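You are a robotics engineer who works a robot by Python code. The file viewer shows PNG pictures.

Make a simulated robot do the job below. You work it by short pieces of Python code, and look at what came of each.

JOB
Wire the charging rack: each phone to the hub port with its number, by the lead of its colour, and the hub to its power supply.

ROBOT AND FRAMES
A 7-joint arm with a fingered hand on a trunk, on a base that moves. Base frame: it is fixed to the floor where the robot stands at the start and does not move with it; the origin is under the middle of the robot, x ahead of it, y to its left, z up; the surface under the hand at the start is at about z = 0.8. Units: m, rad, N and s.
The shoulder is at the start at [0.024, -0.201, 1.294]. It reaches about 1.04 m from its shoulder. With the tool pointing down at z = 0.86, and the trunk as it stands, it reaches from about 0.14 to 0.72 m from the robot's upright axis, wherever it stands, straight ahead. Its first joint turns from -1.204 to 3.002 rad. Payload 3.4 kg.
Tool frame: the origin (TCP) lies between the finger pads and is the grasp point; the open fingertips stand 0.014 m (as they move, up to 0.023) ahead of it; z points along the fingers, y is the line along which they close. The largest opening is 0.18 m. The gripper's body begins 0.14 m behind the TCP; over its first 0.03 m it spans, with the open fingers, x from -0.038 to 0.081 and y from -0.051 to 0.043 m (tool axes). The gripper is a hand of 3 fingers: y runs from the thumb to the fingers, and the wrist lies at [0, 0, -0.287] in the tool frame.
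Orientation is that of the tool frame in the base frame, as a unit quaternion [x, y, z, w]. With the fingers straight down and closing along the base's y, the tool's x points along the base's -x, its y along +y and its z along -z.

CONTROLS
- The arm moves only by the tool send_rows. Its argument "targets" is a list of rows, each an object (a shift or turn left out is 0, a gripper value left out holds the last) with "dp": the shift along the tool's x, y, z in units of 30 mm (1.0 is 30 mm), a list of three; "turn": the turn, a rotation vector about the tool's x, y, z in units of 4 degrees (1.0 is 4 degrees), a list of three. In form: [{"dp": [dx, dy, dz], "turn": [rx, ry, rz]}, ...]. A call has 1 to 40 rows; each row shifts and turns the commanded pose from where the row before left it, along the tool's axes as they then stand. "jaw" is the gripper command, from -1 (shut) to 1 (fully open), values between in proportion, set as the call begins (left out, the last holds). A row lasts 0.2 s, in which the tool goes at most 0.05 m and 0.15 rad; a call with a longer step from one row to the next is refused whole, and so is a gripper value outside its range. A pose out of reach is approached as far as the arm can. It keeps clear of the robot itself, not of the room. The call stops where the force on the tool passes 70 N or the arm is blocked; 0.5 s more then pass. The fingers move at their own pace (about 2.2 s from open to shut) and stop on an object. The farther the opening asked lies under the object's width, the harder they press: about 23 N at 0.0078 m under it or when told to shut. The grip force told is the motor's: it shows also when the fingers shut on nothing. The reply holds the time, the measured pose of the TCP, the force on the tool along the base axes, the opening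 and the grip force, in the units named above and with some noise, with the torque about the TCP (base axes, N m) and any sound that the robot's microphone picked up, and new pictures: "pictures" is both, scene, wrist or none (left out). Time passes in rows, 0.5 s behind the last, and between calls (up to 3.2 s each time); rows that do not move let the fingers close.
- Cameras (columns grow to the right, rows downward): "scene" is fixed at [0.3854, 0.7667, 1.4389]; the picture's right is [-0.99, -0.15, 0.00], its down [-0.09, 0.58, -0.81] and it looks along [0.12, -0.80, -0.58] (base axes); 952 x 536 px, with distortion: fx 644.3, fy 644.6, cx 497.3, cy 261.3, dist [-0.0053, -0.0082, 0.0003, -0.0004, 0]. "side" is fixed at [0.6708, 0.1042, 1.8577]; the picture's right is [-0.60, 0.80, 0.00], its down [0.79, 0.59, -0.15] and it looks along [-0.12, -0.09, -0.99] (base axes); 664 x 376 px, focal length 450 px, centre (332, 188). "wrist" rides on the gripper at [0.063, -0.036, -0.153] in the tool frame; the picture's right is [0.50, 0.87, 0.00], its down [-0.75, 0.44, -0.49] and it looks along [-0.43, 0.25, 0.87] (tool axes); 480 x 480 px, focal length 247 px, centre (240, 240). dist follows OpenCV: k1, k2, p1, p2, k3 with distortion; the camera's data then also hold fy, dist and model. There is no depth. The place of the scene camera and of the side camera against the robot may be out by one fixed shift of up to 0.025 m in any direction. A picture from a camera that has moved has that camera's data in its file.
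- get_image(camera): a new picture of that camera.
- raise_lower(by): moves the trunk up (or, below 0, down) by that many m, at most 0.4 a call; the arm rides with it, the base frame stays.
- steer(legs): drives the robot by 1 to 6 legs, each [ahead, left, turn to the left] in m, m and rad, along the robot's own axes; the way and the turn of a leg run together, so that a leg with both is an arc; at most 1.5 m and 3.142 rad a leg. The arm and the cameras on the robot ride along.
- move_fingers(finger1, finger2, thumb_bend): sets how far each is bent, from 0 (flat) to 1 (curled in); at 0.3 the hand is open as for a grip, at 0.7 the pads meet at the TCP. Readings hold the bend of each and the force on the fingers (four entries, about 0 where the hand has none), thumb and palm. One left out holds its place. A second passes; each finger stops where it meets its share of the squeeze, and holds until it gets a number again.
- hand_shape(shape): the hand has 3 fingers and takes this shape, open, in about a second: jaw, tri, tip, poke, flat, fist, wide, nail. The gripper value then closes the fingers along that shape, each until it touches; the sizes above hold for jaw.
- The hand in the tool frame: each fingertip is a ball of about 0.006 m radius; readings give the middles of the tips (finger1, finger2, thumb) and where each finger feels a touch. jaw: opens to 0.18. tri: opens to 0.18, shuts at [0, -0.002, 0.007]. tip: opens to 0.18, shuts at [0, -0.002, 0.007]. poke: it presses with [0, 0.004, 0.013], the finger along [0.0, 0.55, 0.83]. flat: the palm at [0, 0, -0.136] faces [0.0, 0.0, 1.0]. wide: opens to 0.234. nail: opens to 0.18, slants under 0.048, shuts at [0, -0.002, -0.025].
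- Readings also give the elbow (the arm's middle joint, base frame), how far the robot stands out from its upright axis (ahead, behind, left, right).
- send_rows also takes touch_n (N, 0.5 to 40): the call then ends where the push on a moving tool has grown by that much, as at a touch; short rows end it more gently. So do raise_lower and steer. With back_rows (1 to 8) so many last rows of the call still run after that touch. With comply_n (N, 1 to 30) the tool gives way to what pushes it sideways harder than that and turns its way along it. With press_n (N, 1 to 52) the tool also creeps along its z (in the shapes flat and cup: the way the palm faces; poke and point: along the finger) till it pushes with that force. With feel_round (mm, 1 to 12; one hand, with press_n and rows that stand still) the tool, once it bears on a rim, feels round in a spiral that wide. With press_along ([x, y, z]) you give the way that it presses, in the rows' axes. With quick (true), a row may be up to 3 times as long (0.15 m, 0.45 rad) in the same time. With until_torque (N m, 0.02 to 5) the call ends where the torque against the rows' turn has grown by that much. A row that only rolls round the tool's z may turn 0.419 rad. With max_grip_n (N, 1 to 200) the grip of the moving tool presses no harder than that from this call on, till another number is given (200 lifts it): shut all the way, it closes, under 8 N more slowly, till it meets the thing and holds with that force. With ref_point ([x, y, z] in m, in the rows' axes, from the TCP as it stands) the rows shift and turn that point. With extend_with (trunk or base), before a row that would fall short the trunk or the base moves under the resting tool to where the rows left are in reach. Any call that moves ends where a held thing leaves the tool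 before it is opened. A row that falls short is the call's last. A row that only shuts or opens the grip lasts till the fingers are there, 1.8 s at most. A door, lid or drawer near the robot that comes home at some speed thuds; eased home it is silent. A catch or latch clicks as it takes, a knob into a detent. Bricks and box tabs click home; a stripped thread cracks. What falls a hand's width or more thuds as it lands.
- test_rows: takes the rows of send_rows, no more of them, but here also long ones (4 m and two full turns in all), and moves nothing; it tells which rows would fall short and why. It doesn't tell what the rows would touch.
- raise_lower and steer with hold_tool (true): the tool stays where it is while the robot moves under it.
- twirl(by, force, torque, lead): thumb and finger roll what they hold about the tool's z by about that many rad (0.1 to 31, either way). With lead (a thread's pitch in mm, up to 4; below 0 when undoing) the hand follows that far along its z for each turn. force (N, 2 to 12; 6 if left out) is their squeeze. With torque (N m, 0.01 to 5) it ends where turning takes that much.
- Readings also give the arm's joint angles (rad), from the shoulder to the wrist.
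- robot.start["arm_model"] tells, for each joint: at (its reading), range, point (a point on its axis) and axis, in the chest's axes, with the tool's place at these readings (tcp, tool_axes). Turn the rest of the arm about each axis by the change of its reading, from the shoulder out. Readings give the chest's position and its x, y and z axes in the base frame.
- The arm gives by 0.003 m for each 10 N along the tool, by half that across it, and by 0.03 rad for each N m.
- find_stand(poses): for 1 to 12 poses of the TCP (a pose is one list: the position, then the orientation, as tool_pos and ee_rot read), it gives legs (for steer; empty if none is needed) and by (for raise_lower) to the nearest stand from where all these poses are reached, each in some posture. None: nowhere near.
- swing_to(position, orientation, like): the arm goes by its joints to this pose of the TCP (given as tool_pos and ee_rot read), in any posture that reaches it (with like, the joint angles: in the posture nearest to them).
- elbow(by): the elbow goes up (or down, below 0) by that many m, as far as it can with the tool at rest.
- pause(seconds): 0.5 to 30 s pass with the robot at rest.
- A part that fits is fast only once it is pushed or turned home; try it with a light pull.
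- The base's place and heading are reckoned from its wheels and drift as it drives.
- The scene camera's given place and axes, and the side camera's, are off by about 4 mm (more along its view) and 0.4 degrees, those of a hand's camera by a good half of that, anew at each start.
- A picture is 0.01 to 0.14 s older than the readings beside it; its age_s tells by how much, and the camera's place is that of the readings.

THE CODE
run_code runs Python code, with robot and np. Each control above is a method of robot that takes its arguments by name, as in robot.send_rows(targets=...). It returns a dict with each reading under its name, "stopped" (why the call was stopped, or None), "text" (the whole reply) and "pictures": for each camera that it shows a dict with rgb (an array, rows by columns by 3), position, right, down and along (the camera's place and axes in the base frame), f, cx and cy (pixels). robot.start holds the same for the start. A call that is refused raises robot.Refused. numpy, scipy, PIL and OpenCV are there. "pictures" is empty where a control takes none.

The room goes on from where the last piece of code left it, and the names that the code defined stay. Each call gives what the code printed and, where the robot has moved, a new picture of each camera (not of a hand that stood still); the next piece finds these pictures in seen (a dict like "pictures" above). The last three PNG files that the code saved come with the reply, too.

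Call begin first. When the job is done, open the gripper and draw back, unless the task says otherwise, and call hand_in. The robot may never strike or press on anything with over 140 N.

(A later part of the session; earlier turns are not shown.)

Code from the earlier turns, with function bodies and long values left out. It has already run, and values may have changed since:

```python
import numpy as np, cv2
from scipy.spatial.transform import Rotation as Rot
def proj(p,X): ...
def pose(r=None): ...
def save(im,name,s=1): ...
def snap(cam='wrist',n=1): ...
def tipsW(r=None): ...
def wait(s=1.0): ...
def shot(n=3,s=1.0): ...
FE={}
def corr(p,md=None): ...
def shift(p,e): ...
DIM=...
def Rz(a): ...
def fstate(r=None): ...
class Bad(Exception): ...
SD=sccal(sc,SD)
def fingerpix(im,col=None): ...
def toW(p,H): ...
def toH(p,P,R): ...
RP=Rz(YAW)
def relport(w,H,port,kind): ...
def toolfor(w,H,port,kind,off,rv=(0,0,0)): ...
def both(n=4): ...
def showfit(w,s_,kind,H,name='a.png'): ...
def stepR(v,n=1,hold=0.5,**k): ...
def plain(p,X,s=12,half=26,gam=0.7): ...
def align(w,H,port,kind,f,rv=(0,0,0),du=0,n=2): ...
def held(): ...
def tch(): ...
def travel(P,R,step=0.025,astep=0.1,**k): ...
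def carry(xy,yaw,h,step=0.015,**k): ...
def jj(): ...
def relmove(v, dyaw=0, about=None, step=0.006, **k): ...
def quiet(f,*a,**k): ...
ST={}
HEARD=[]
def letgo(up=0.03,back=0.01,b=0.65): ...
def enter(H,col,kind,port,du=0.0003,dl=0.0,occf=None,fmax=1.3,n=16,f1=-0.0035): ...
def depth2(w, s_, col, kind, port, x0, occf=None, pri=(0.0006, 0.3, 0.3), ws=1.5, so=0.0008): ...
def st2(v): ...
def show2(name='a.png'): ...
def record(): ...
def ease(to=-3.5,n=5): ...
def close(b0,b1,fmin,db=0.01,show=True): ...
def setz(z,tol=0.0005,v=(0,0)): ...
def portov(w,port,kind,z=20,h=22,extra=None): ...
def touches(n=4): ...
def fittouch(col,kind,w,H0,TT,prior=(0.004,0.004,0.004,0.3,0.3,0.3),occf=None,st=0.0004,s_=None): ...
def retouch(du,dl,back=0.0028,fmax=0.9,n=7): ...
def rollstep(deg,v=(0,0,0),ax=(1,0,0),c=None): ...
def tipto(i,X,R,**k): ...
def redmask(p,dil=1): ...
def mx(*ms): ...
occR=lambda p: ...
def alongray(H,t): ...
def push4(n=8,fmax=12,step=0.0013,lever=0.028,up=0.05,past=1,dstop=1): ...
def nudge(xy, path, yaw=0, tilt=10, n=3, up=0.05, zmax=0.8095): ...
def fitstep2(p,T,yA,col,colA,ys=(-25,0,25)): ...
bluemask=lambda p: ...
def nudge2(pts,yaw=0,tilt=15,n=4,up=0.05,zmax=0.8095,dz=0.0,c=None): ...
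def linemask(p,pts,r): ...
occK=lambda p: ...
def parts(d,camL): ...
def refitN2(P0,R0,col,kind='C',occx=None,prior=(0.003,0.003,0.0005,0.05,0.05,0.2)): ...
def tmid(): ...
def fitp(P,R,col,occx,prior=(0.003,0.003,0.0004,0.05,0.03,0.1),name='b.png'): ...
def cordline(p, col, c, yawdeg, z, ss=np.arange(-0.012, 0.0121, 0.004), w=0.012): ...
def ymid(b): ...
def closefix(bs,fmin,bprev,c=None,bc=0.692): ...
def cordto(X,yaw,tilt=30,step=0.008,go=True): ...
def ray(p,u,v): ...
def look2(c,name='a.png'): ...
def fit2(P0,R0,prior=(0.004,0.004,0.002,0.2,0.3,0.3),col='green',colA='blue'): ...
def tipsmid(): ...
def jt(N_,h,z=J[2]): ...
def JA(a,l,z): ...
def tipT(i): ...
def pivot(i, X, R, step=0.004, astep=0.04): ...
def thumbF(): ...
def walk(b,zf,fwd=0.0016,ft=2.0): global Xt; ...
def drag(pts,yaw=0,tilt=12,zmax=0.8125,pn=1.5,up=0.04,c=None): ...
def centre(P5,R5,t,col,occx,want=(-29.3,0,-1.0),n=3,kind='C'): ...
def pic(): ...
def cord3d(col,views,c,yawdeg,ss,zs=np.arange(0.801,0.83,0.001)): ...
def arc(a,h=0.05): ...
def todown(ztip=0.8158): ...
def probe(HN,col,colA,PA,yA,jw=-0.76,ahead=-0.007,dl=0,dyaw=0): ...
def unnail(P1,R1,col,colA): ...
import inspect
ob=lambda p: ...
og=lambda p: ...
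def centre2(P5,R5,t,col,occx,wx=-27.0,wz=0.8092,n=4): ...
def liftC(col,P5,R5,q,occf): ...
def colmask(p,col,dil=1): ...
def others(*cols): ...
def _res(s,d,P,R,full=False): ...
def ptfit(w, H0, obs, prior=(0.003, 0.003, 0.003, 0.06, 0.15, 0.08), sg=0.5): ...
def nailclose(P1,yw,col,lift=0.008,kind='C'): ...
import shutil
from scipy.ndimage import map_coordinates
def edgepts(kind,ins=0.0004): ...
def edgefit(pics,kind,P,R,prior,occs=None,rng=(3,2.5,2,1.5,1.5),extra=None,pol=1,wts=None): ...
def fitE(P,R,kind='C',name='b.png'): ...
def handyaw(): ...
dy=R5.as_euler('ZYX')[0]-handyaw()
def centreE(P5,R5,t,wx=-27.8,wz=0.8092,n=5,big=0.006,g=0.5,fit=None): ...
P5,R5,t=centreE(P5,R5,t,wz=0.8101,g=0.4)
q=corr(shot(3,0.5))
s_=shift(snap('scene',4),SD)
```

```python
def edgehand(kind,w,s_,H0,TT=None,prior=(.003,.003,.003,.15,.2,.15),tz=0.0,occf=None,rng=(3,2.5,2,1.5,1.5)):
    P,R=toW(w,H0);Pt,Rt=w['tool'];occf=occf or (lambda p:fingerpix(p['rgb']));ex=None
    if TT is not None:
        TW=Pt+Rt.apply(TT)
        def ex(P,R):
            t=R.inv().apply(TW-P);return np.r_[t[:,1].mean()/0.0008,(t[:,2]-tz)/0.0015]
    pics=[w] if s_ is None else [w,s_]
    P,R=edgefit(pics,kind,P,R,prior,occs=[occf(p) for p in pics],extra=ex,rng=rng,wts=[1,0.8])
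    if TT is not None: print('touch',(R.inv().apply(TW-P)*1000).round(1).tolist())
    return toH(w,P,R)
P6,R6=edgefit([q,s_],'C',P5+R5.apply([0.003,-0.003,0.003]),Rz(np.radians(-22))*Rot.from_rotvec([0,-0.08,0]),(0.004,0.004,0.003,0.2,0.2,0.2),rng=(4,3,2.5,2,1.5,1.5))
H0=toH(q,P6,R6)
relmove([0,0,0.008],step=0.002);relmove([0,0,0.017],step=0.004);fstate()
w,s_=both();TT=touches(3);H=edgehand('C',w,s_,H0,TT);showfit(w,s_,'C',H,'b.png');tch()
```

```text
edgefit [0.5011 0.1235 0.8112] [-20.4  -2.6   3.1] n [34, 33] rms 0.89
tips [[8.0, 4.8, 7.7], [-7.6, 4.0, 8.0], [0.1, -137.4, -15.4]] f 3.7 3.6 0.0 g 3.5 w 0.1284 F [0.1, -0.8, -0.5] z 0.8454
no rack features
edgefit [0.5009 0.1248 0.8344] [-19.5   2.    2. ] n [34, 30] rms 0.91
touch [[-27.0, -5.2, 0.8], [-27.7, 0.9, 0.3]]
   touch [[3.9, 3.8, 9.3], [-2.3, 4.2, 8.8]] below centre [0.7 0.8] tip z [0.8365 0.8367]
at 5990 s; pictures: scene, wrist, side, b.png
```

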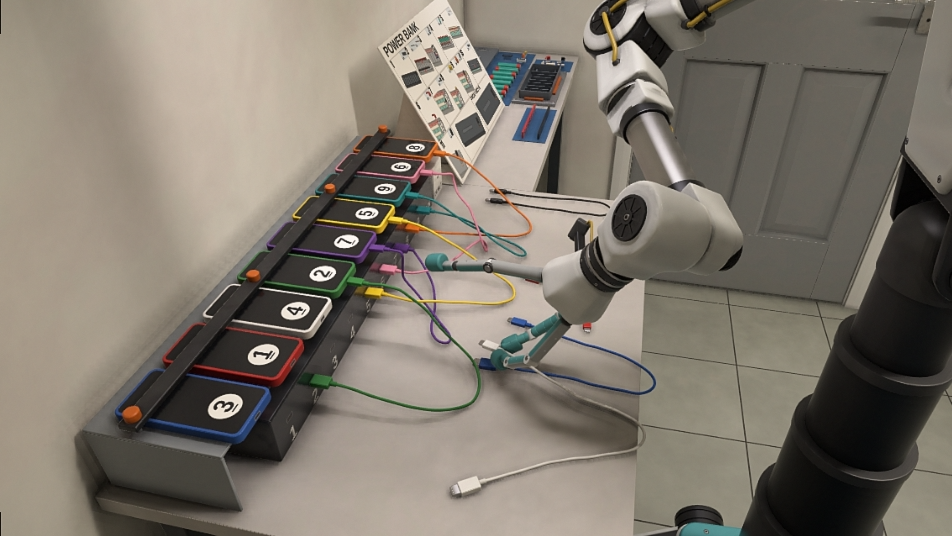

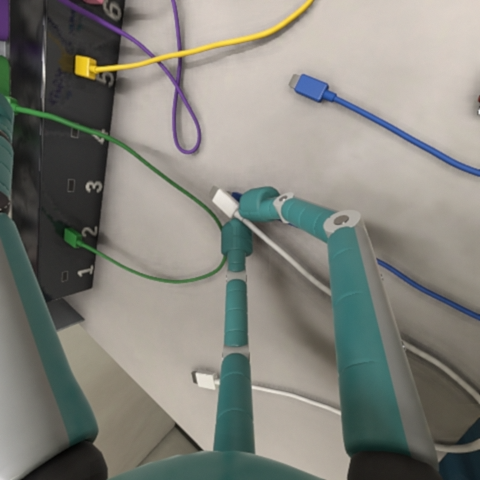

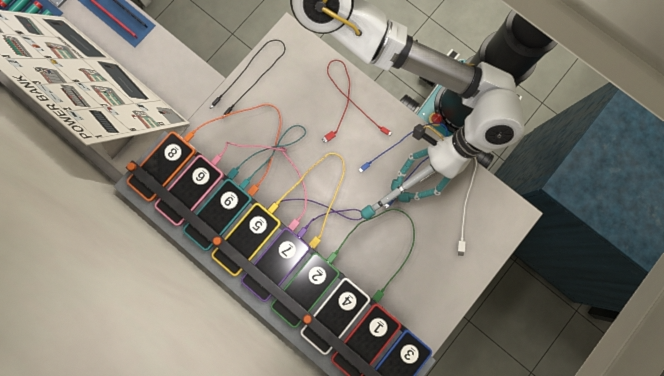

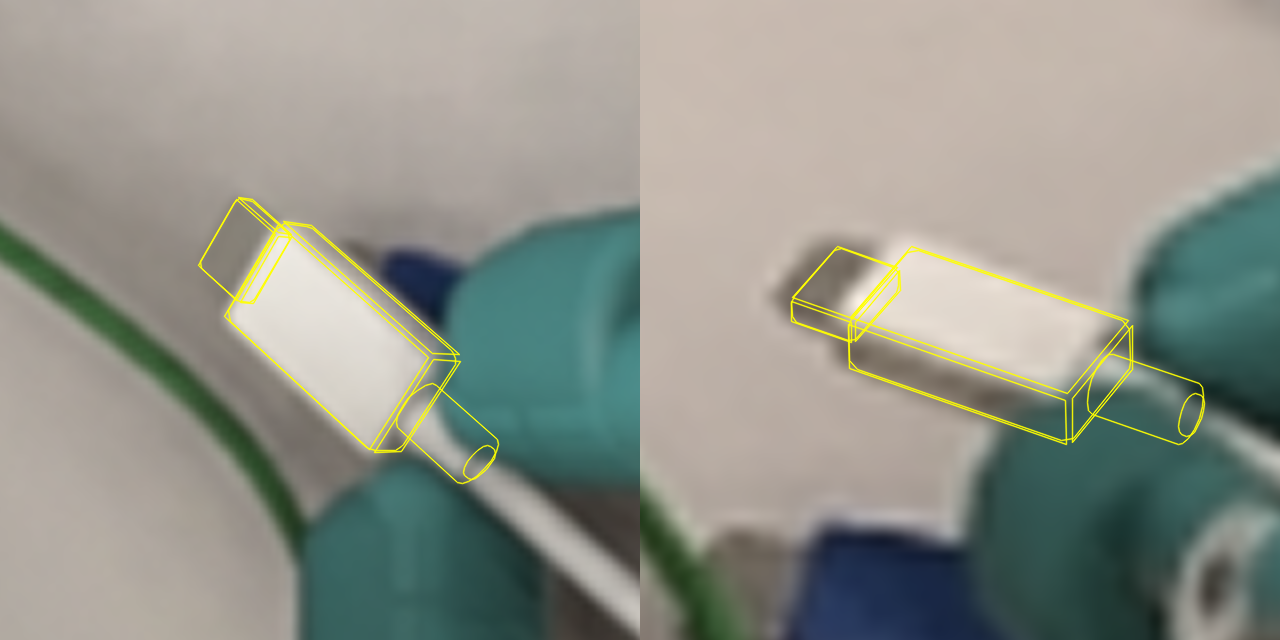

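```python
def prealignE(H,kind,port,f0=-0.04,tz=0.0,occf=None,dl=0):
    w=corr(shot(1,0.5));travel(*toolfor(w,H,port,kind,[f0,dl,0.002]),step=0.008,astep=0.05);held();jj()
    w,s_=both();TT=touches(2);H1=edgehand(kind,w,s_,H,TT,prior=(0.002,0.002,0.002,0.08,0.1,0.08),tz=tz,occf=occf);relport(w,H1,port,kind);showfit(w,s_,kind,H1,'c.png')
    if (H1[1]*H[1].inv()).magnitude()>0.17: raise Bad('fit jumped')
    H=H1;w=align(w,H,port,kind,-0.012)
    w,s_=both();TT=touches(2);H=edgehand(kind,w,s_,H,TT,prior=(0.002,0.002,0.002,0.08,0.1,0.08),tz=tz,occf=occf,rng=(2,1.5,1.5));relport(w,H,port,kind);showfit(w,s_,kind,H,'b.png')
    return H,w
carry([0.51,0.135],-15,0.09,step=0.008);tch()
carry([0.60,0.18],-3,0.10,step=0.008);tch()
H,w=prealignE(H,'C','pwhite');tch()
```

```text
at [0.51  0.135] -15 0.09 F [-0.1, -0.3, -0.9] ff [3.7, 3.6]
   touch [[4.3, 4.3, 9.3], [-1.9, 3.9, 8.9]] below centre [1.  0.7] tip z [0.8979 0.898 ]
at [0.6  0.18] -3 0.1 F [0.3, 0.4, 0.1] ff [3.7, 3.5]
   touch [[3.8, 4.9, 9.0], [-1.7, 3.5, 8.9]] below centre [1.1 0.3] tip z [0.909  0.9091]
q [1.21, 0.35, -1.94, 1.85, 0.42, -1.41, -1.28] elbow [0.39, -0.15, 1.23]
reg ['h3', 'h4', 'pred', 'Lred', 'pwhite', 'Lwhite', 'Lgreen'] shift mm [ 0.6 -0.4  0.2] res px 0.16
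edgefit [0.6517 0.1816 0.9006] [-2.3 -2.3  1.4] n [34, 32] rms 0.91
touch [[-28.1, -4.1, 1.9], [-26.9, 1.7, 1.7]]
nose to pwhite (f,l,u) mm [-37.87   0.51   3.8 ] roll,pitch,yaw [ 1.5 -2.3  0.9]
aligned [-11.34  -0.09   1.46]
reg ['h3', 'h4', 'pblue', 'pred', 'Lred', 'pwhite', 'Lwhite', 'Lgreen'] shift mm [ 0.8 -0.  -0. ] res px 0.23
edgefit [0.678  0.1798 0.8984] [-3.  -0.6  0.7] n [34, 32] rms 0.91
touch [[-28.1, -4.2, 0.7], [-27.5, 1.6, 0.0]]
nose to pwhite (f,l,u) mm [-11.5    0.1    1.43] roll,pitch,yaw [ 0.7 -0.6  0.3]
   touch [[4.0, 5.2, 9.1], [-2.1, 4.2, 9.0]] below centre [1.6 0.5] tip z [0.8995 0.8986]
at 6010 s; pictures: scene, wrist, side, c.png, b.png
```

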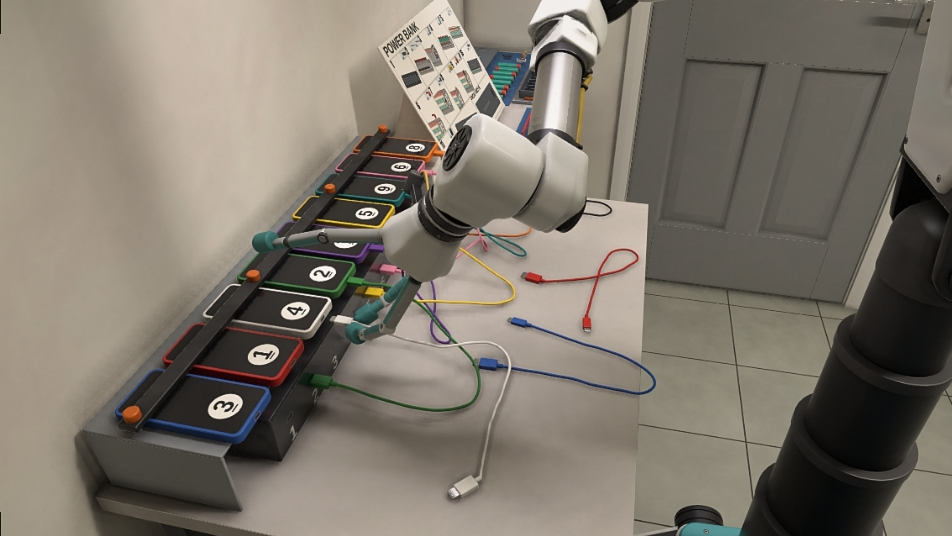

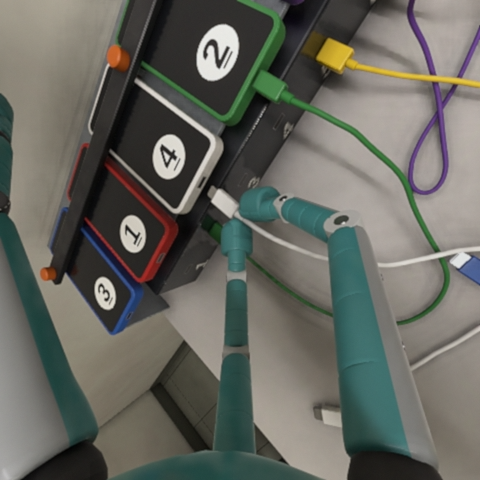

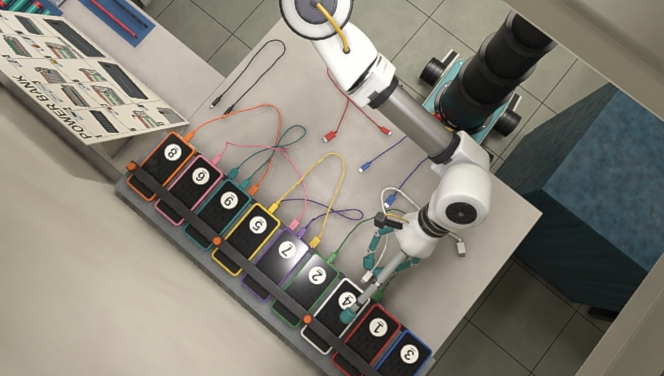

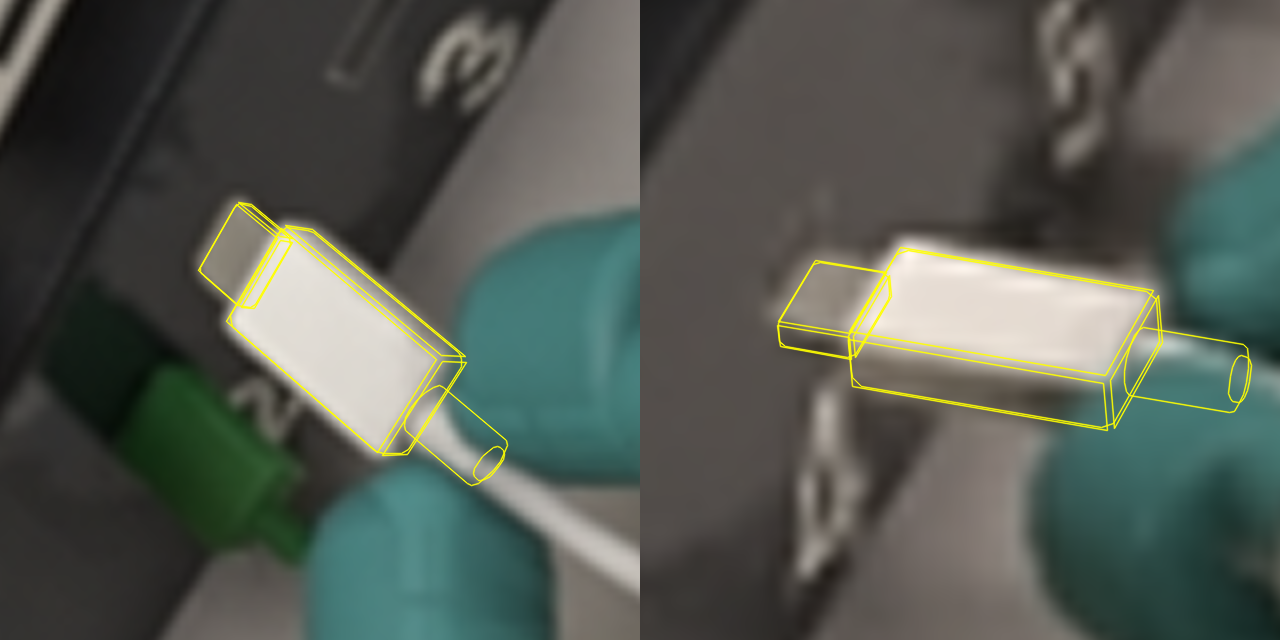

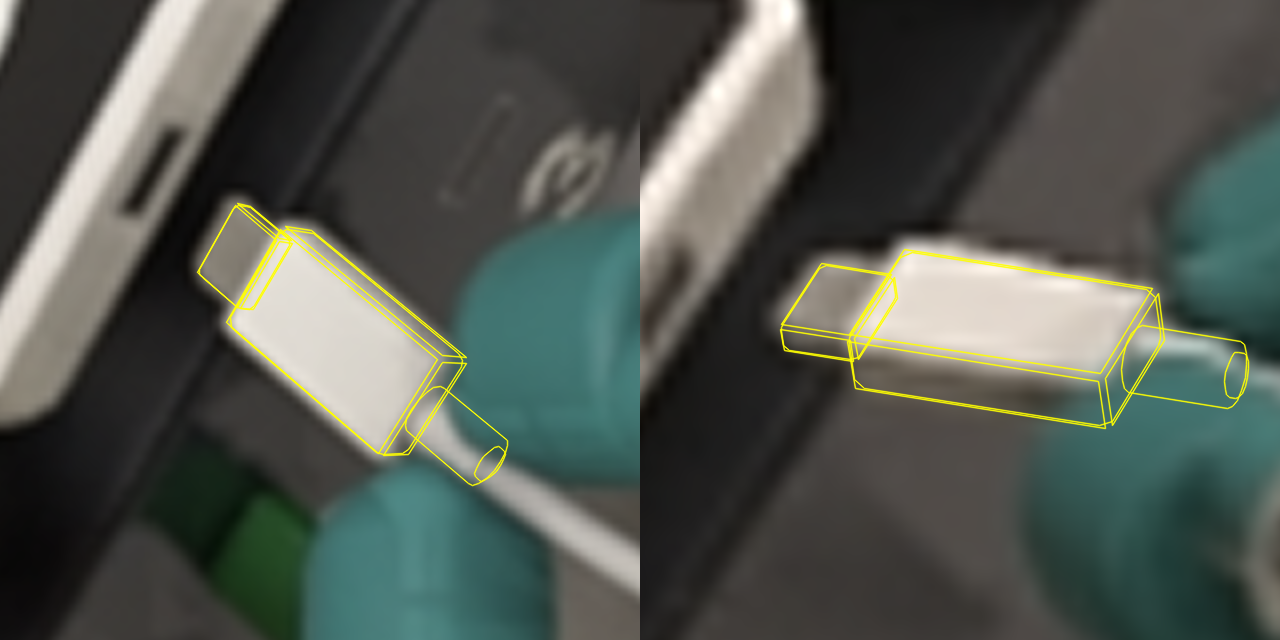

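```python
depth2c=depth2
def depthE(w,s_,col,kind,port,x0,occf=None):
    d=DIM[kind];occf=occf or (lambda p:fingerpix(p['rgb']));occs=[]
    for p in (w,s_):
        occ=occf(p);m=np.zeros_like(occ);pts=FE[port]+RP.apply([[a,b,c] for a in(-0.001,0.012) for b in(-0.014,0.014) for c in(-0.004,0.006)])
        cv2.fillConvexPoly(m,cv2.convexHull(np.round(proj(p,pts)).astype(np.int32)),1);occs.append(np.maximum(occ,m))
    def ex(P,R):
        o=RP.inv().apply(P+R.apply([d['Ls'],0,0])-FE[port]);return np.r_[o[1]/0.0005,o[2]/0.0004]
    best=None
    for dx in (0,0.003,0.0055):
        if x0[0]+dx>d['Ls']+0.0025 and dx: break
        R=RP*Rot.from_rotvec([0,x0[2],x0[3]]);P=FE[port]+RP.apply([x0[0]+dx,x0[1],0])-R.apply([d['Ls'],0,0])
        P,R=quiet(edgefit,[w,s_],kind,P,R,(0.004,0.002,0.002,0.05,0.2,0.2),occs=occs,extra=ex,wts=[1,0.6],rng=(2.5,2,1.5))
        # score: brightness step across the rear edge
        Lm=w['rgb'].astype(float).mean(2);g=lambda x:np.mean([map_coordinates(Lm,proj(w,P+R.apply([x,y,d['H']/2]))[::-1].reshape(2,1),order=1)[0] for y in(-0.004,-0.003,0.003,0.004)])
        sc=g(-d['L']+0.0012)-g(-d['L']-0.0012)
        if best is None or sc>best[0]+2: best=(sc,P,R)
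    sc,P,R=best;o=RP.inv().apply(P+R.apply([d['Ls'],0,0])-FE[port]);rv=(RP.inv()*R).as_rotvec();x=np.r_[o[0],o[1],rv[1],rv[2],0]
    print('depth %.1f side %.1f pitch %.1f yaw %.1f'%(x[0]*1e3,x[1]*1e3,np.degrees(x[2]),np.degrees(x[3])));return x,(P,R)
def depth2(w,s_,col,kind,port,x0,occf=None,**k):
    return depthE(w,s_,col,kind,port,x0,occf) if col=='white' else depth2c(w,s_,col,kind,port,x0,occf,**k)
r=enter(H,'white','C','pwhite',du=0.0003,dl=0,fmax=0.9)
ST['x']=np.zeros(5);x,F=st2([0,0,0]);shutil.copy('a.png','c.png');show2()
```

```text
aligned [-2.81 -0.49  0.39]
   [-2.  -0.3  0.1] [0.  0.4 0.1]
   [-0.4  0.1  0.1] [-0.7  0.2  0.3]
   [0.  0.3 1.2] [-1.2  0.3 -0. ]
hand [0.  0.3 1.1] depth -0.5 side -0.2 pitch 2 yaw -2 rms 12 F [-1.2 -0.  -0.2] ff [3.8, 3.6]  
balls [-33.8   0.1   3.4] depth -1.0 side -0.3 pitch 1 yaw -1 F [-1.1  0.1 -0.1] [3.7, 3.7]
at 6021 s; pictures: scene, wrist, side, c.png, a.png
```

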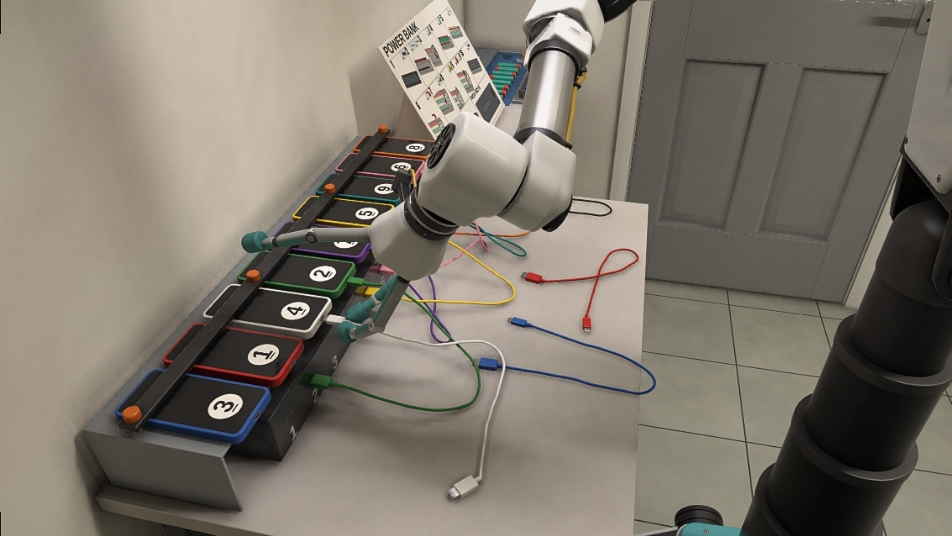

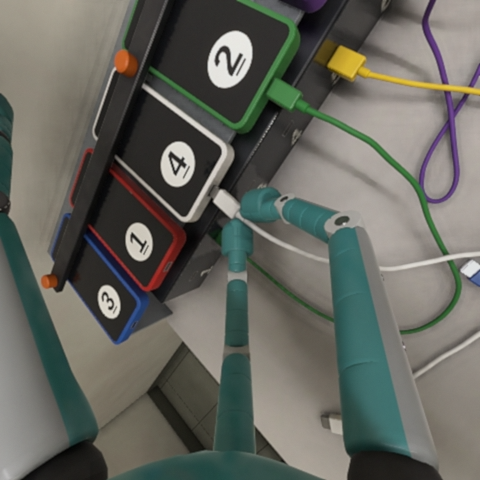

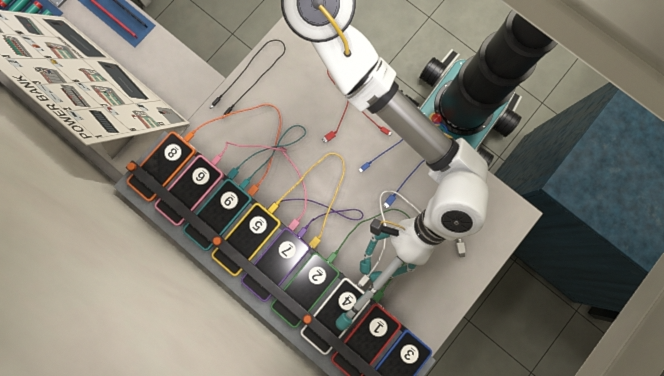

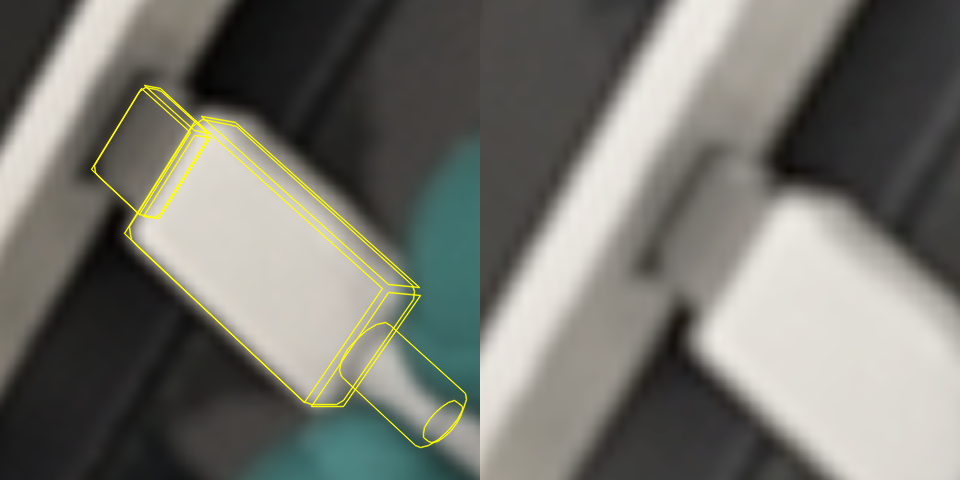

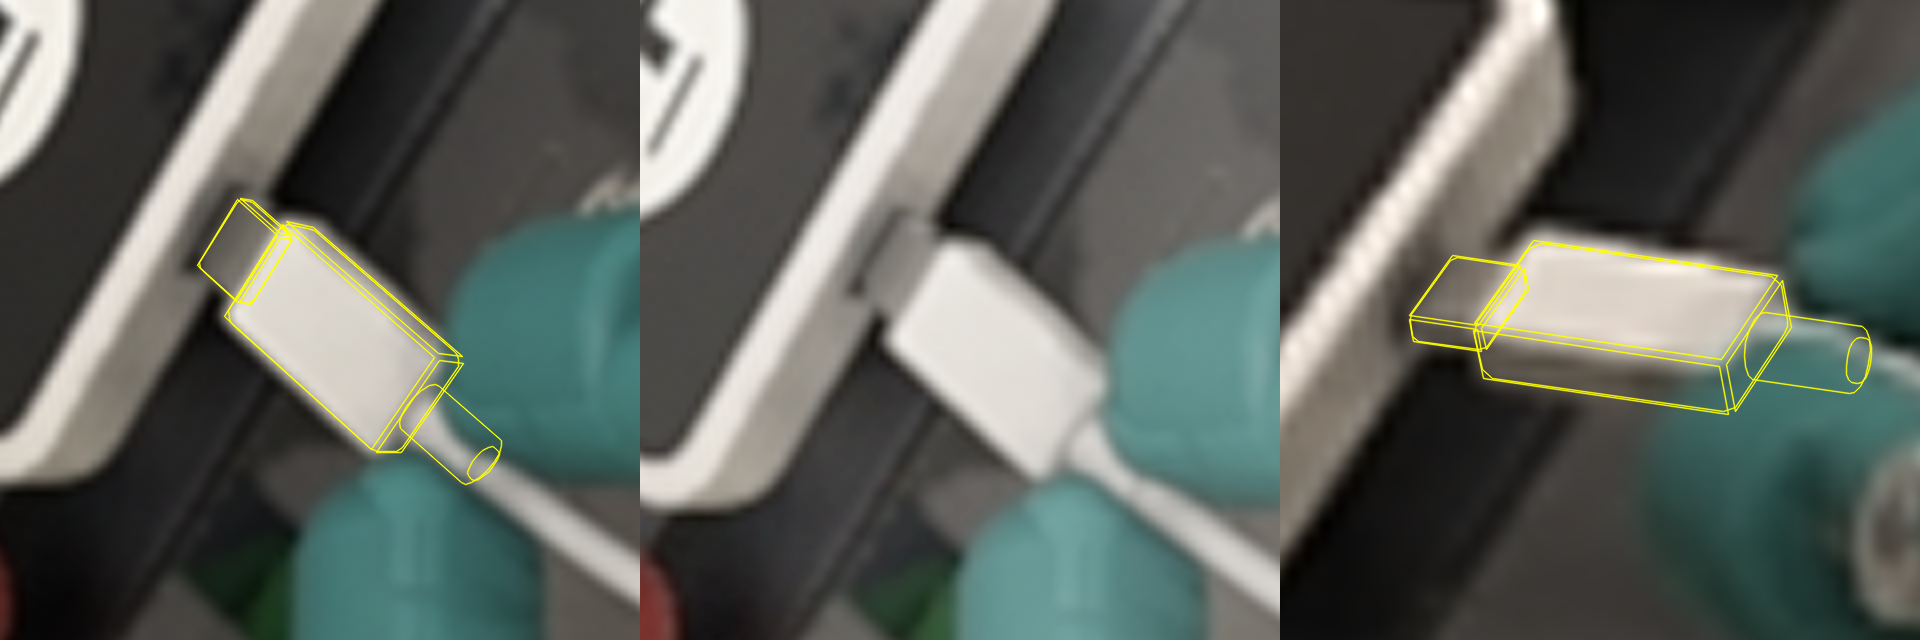

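```python
x,F=push4(n=4,fmax=3.2,step=0.001,up=0.0);tch()
```

```text
balls [-33.8   0.1   3.4] depth -1.0 side -0.3 pitch 1 yaw -1 F [-1.2  0.1  0.3] [3.7, 3.6]
balls [-32.4   1.5   2.2] depth -0.3 side -0.5 pitch -1 yaw -0 F [-2.   0.2 -0.2] [3.7, 3.7]
balls [-32.8  -0.6   2.4] depth 0.1 side -0.5 pitch -0 yaw 1 F [-2.9 -0.1  0.1] [3.8, 4.0]
balls [-30.6   0.7   1.2] depth 0.4 side -0.5 pitch -1 yaw 0 F [-3.7  0.5 -0.2] [3.9, 4.1]
tips [[8.0, 5.9, 8.9], [-7.6, 6.7, 9.1], [0.1, -137.4, -15.4]] f 3.9 4.1 0.0 g 3.9 w 0.1312 F [-3.8, 0.63, -0.37] z 0.9077
   touch [[3.8, 6.8, 9.9], [-2.9, 6.1, 9.5]] below centre [ 1.7 -0.4] tip z [0.8977 0.896 ]
at 6027 s; pictures: scene, wrist, side, a.png
```

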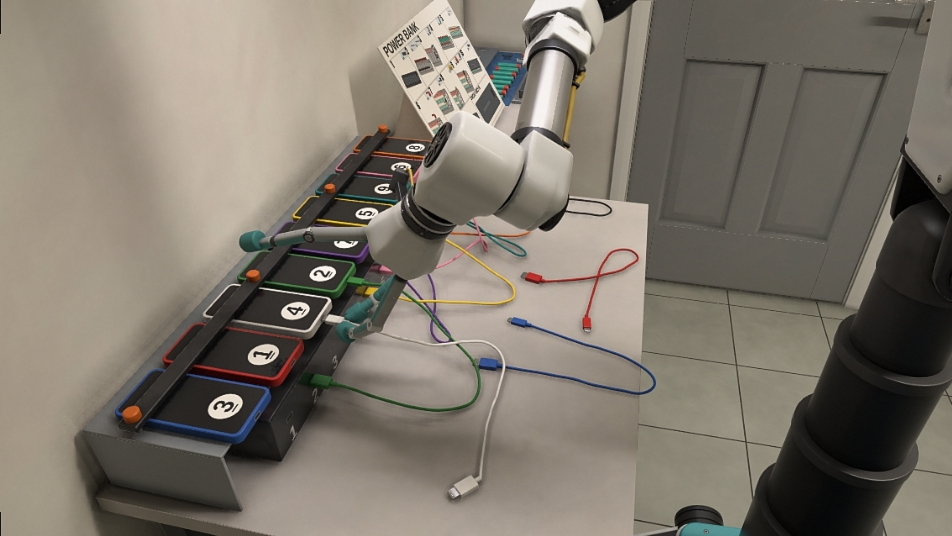

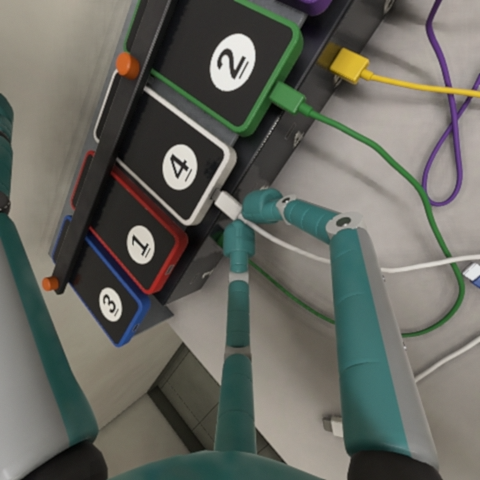

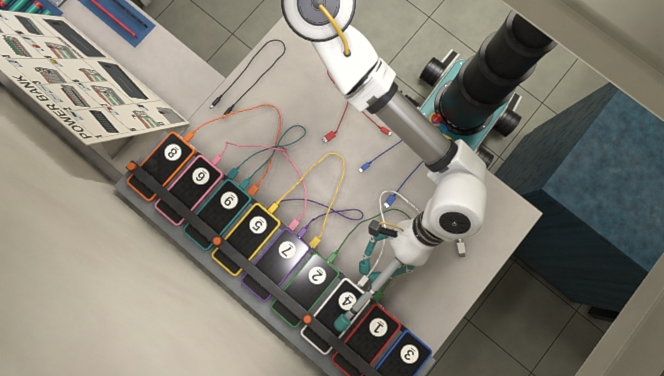

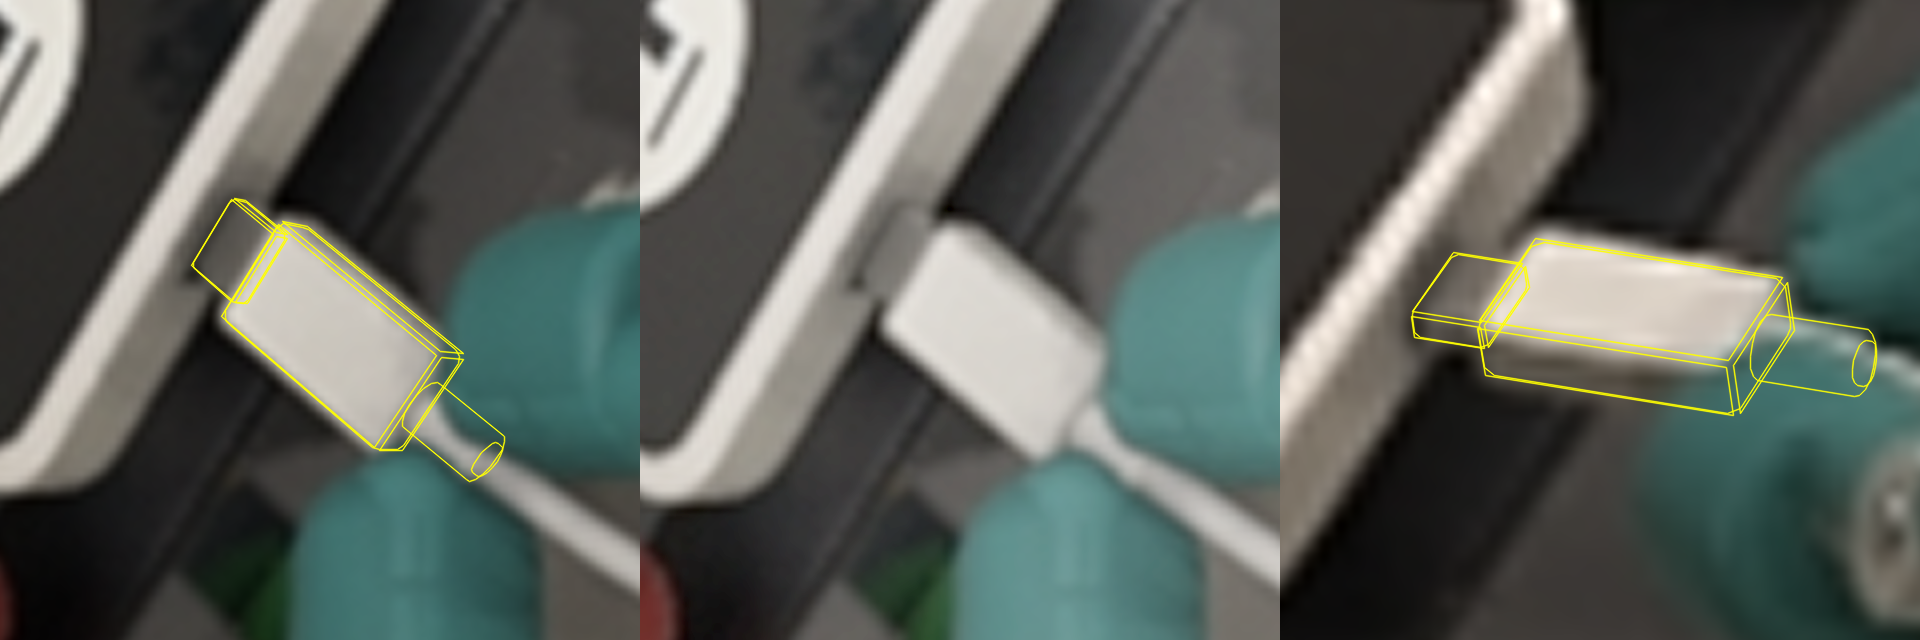

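```python
n0=len(HEARD);x,F=push4(n=8,fmax=10,step=0.0012,up=0.0);tch();print(HEARD[n0:])
```

```text
balls [-30.9  -0.3   1.7] depth 0.4 side -0.5 pitch -1 yaw 0 F [-3.8  0.8  0.1] [4.0, 4.4]
balls [-30.7   0.2   1.5] depth 0.5 side -0.5 pitch -2 yaw -0 F [-4.5  0.4 -0. ] [4.1, 4.5]
balls [-31.3   2.6   1.5] depth 0.6 side -0.3 pitch -2 yaw -2 F [-5.3  0.5 -0.4] [4.4, 4.9]
balls [-30.4   3.2   4.8] depth -0.5 side -0.7 pitch 5 yaw -2 F [-5.8  0.7 -0.1] [4.4, 4.4]
balls [-26.6   1.6   6.8] depth 3.3 side -0.4 pitch 7 yaw -2 F [-11.8   0.8   1.3] [10.1, 8.2]
tips [[7.2, 0.4, 7.6], [-7.1, 0.1, 9.1], [0.1, -137.4, -15.4]] f 10.1 8.2 0.1 g 9.7 w 0.1257 F [-11.9, 1.32, 1.1] z 0.909
   touch [[5.2, -1.2, 10.0], [-3.9, 0.0, 8.9]] below centre [ 1.2 -0.4] tip z [0.9037 0.9015]
[]
at 6034 s; pictures: scene, wrist, side, a.png
```

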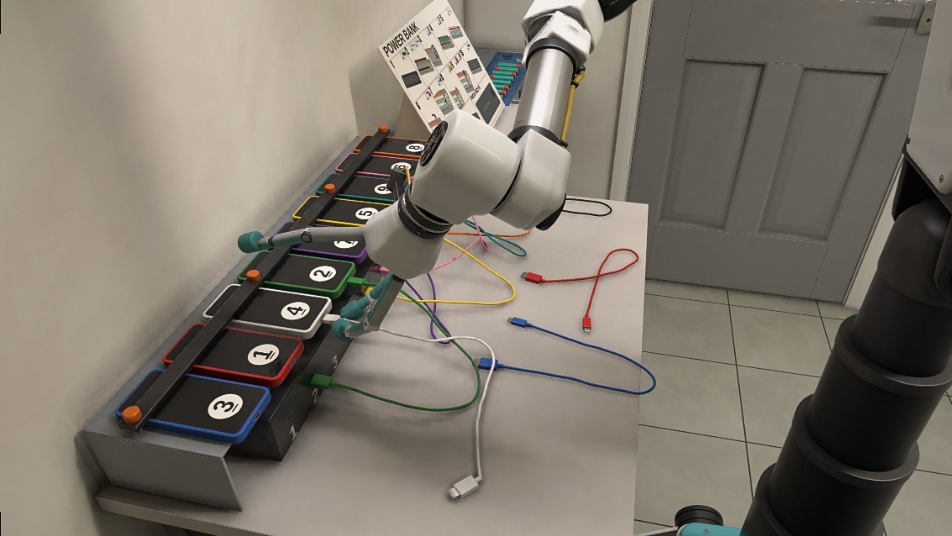

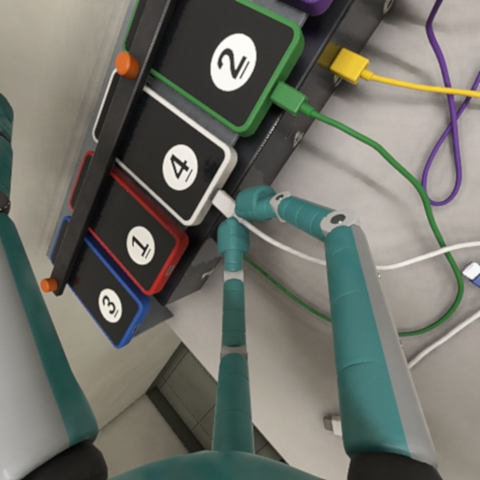

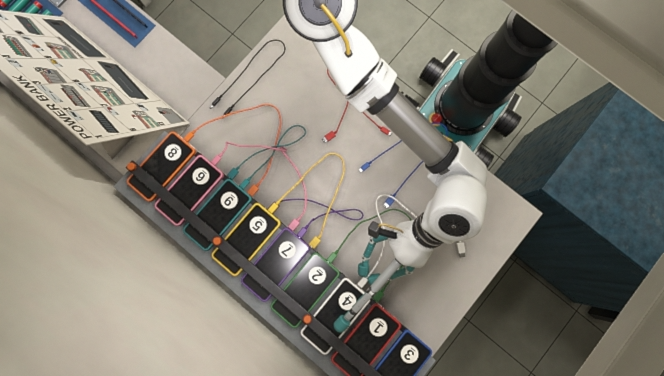

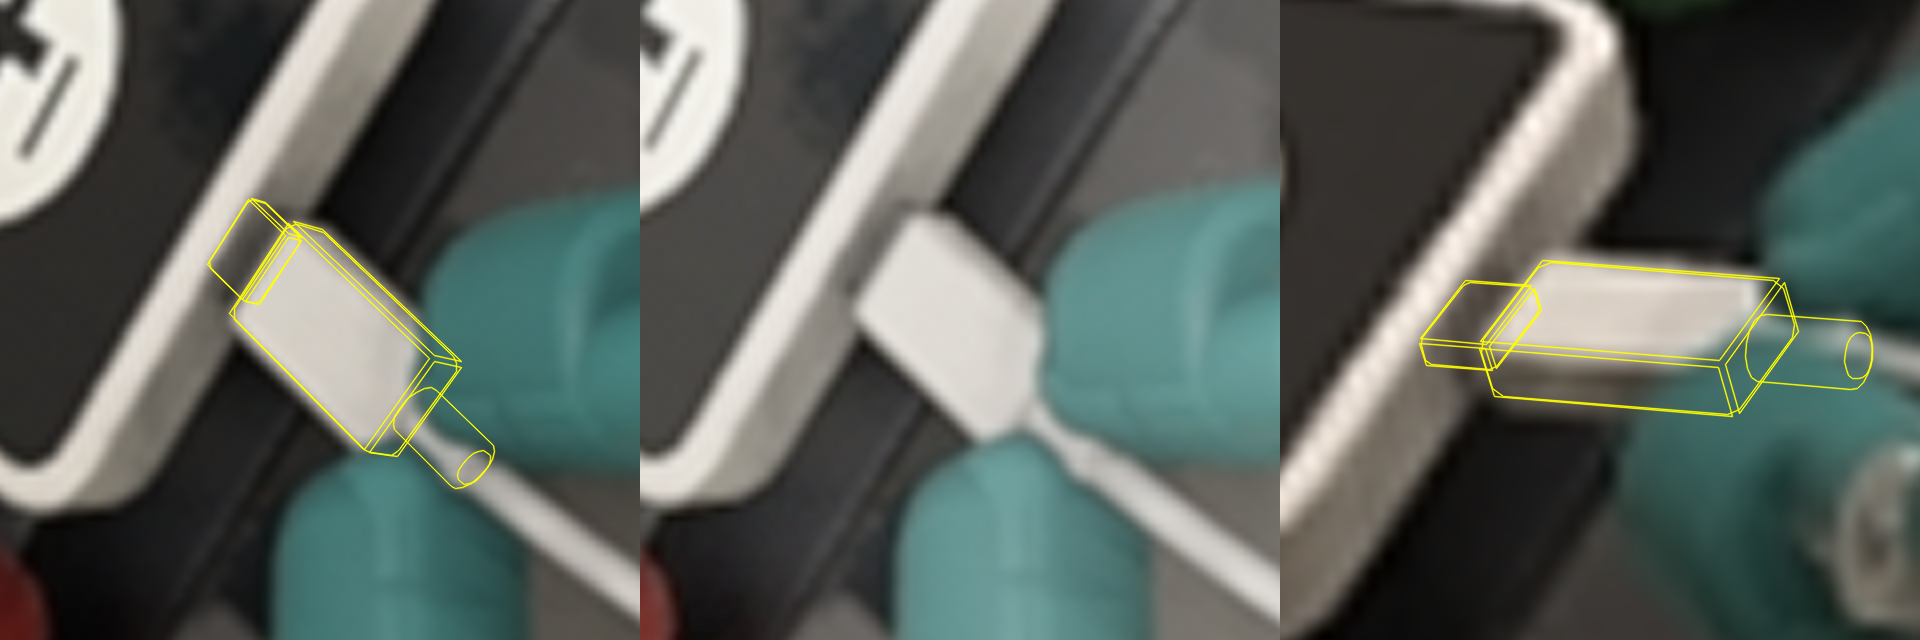

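```python
for k in range(4):
    x,F=st2([0.0002,0,-0.0011])
    if len(HEARD)>n0 or x[2]<0.03: break
show2();tch();print(HEARD[n0:])
```

```text
HEARD snap at 6035.3
balls [-24.7  -1.3   7.4] depth 5.1 side -0.0 pitch 7 yaw 1 F [-9.2 -0.1  1.3] [8.3, 6.7]
   touch [[5.9, -0.7, 9.9], [-3.3, -1.1, 8.9]] below centre [1.2 0.7] tip z [0.9026 0.9024]
[(6035.3, 'snap')]
at 6037 s; pictures: scene, wrist, side, a.png
```

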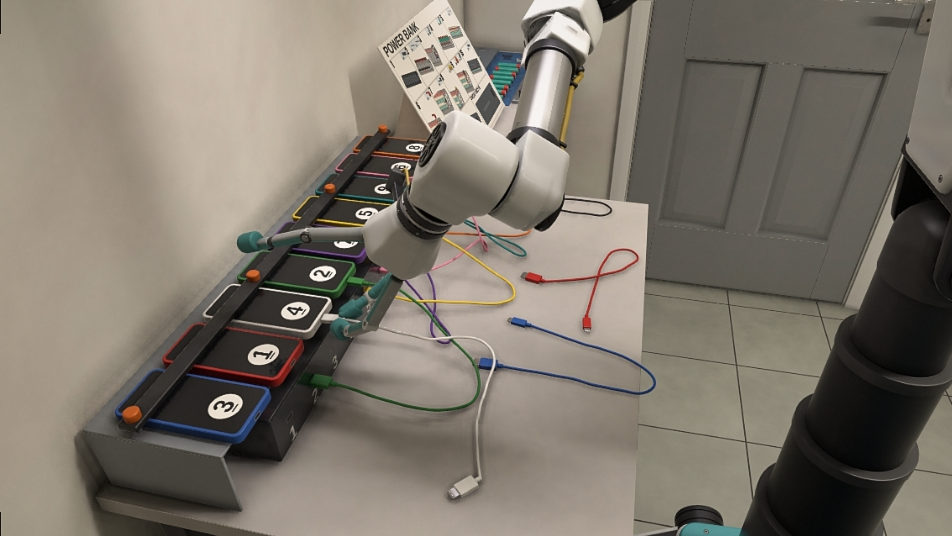

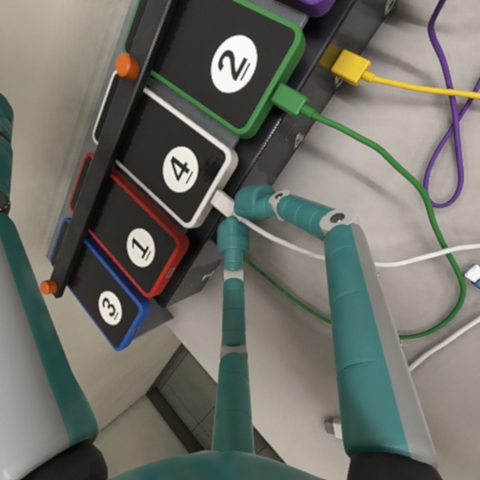

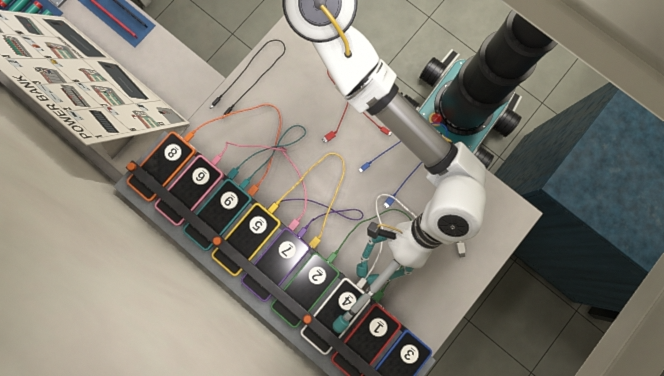

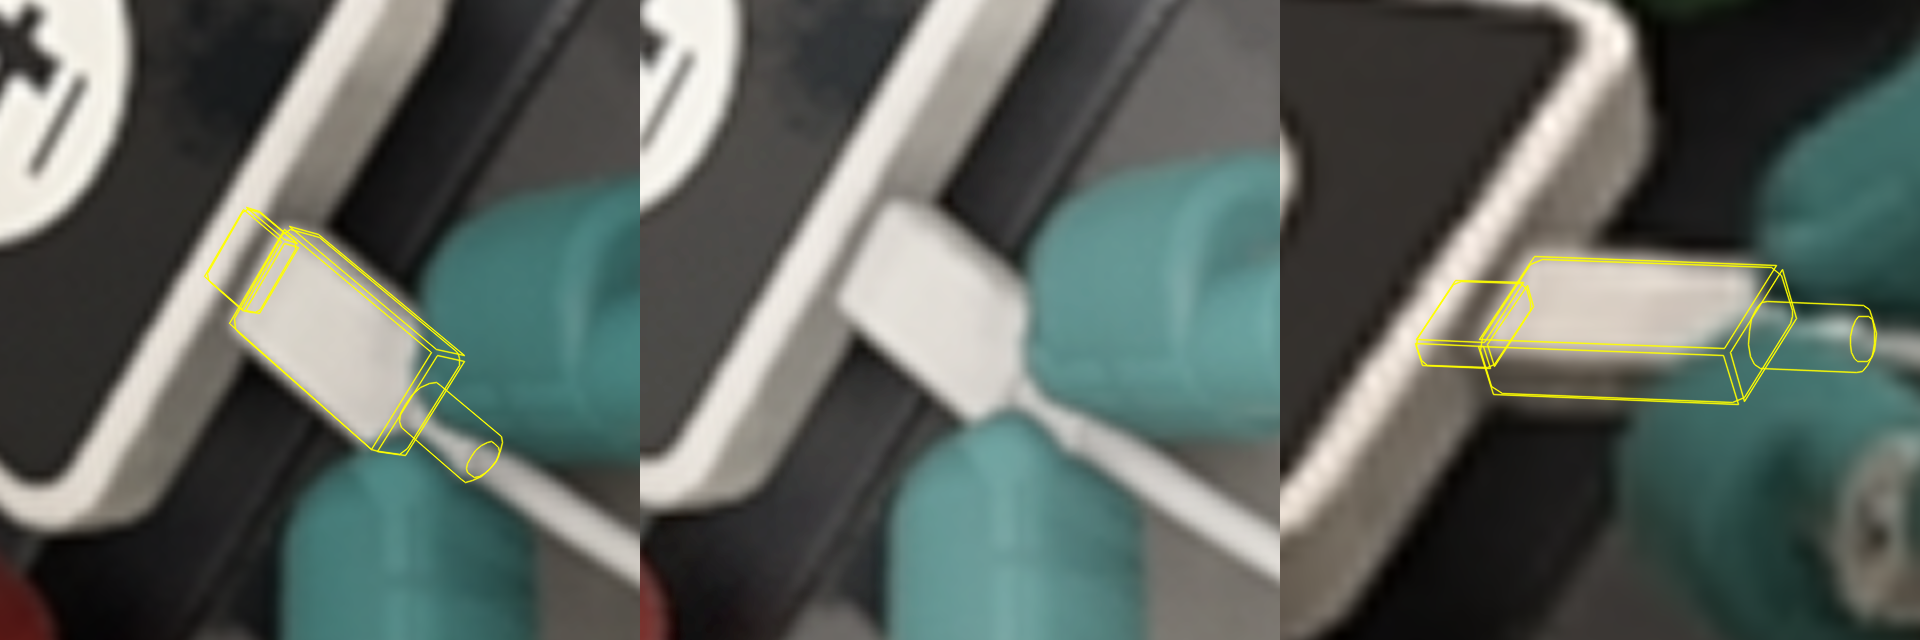

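```python
x,F=st2([0.0005,0,-0.0012]);x,F=st2([0.0005,0,-0.0008])
ease();letgo(b=0.65);record()
```

```text
balls [-24.2   0.5   5.6] depth 6.1 side 0.1 pitch 4 yaw 2 F [-8.7 -0.7  0.7] [9.2, 6.8]
balls [-25.8   0.5   3.2] depth 6.3 side 0.2 pitch 1 yaw 1 F [-10.4  -0.6   1.2] [10.5, 7.2]
  F [-7.2  0.3  0.3] [8.3, 6.1]
  F [-5.4  0.5  0.2] [7.6, 6.0]
  F [-3.1  0.4 -0.6] [6.5, 5.3]
tips [[15.8, 8.4, 8.4], [-14.6, 9.6, 6.8], [0.1, -137.4, -15.4]] f 0.1 0.1 0.1 g 0.1 w 0.1333 F [0.05, 0.23, 0.11] z 0.9051
balls [-44.2   0.7  29.1] depth 6.3 side 0.0 pitch -1 yaw 2 F [-0.1  0.2 -0.1] [0.0, 0.0]
['h2', 'porange', 'h8', 'pteal', 'h9', 'ppurple', 'h7', 'h6', 'ppink', 'pgreen', 'pyellow', 'h5', 'pwhite'] {'pteal': 6.2, 'h9': 9.3, 'ppurple': np.float64(6.2), 'h7': np.float64(9.2), 'h6': 8.2, 'ppink': 5.4, 'pgreen': 4.9, 'pyellow': 5.1, 'h5': 8.3, 'pwhite': 6.3}
at 6048 s; pictures: scene, wrist, side, a.png
```

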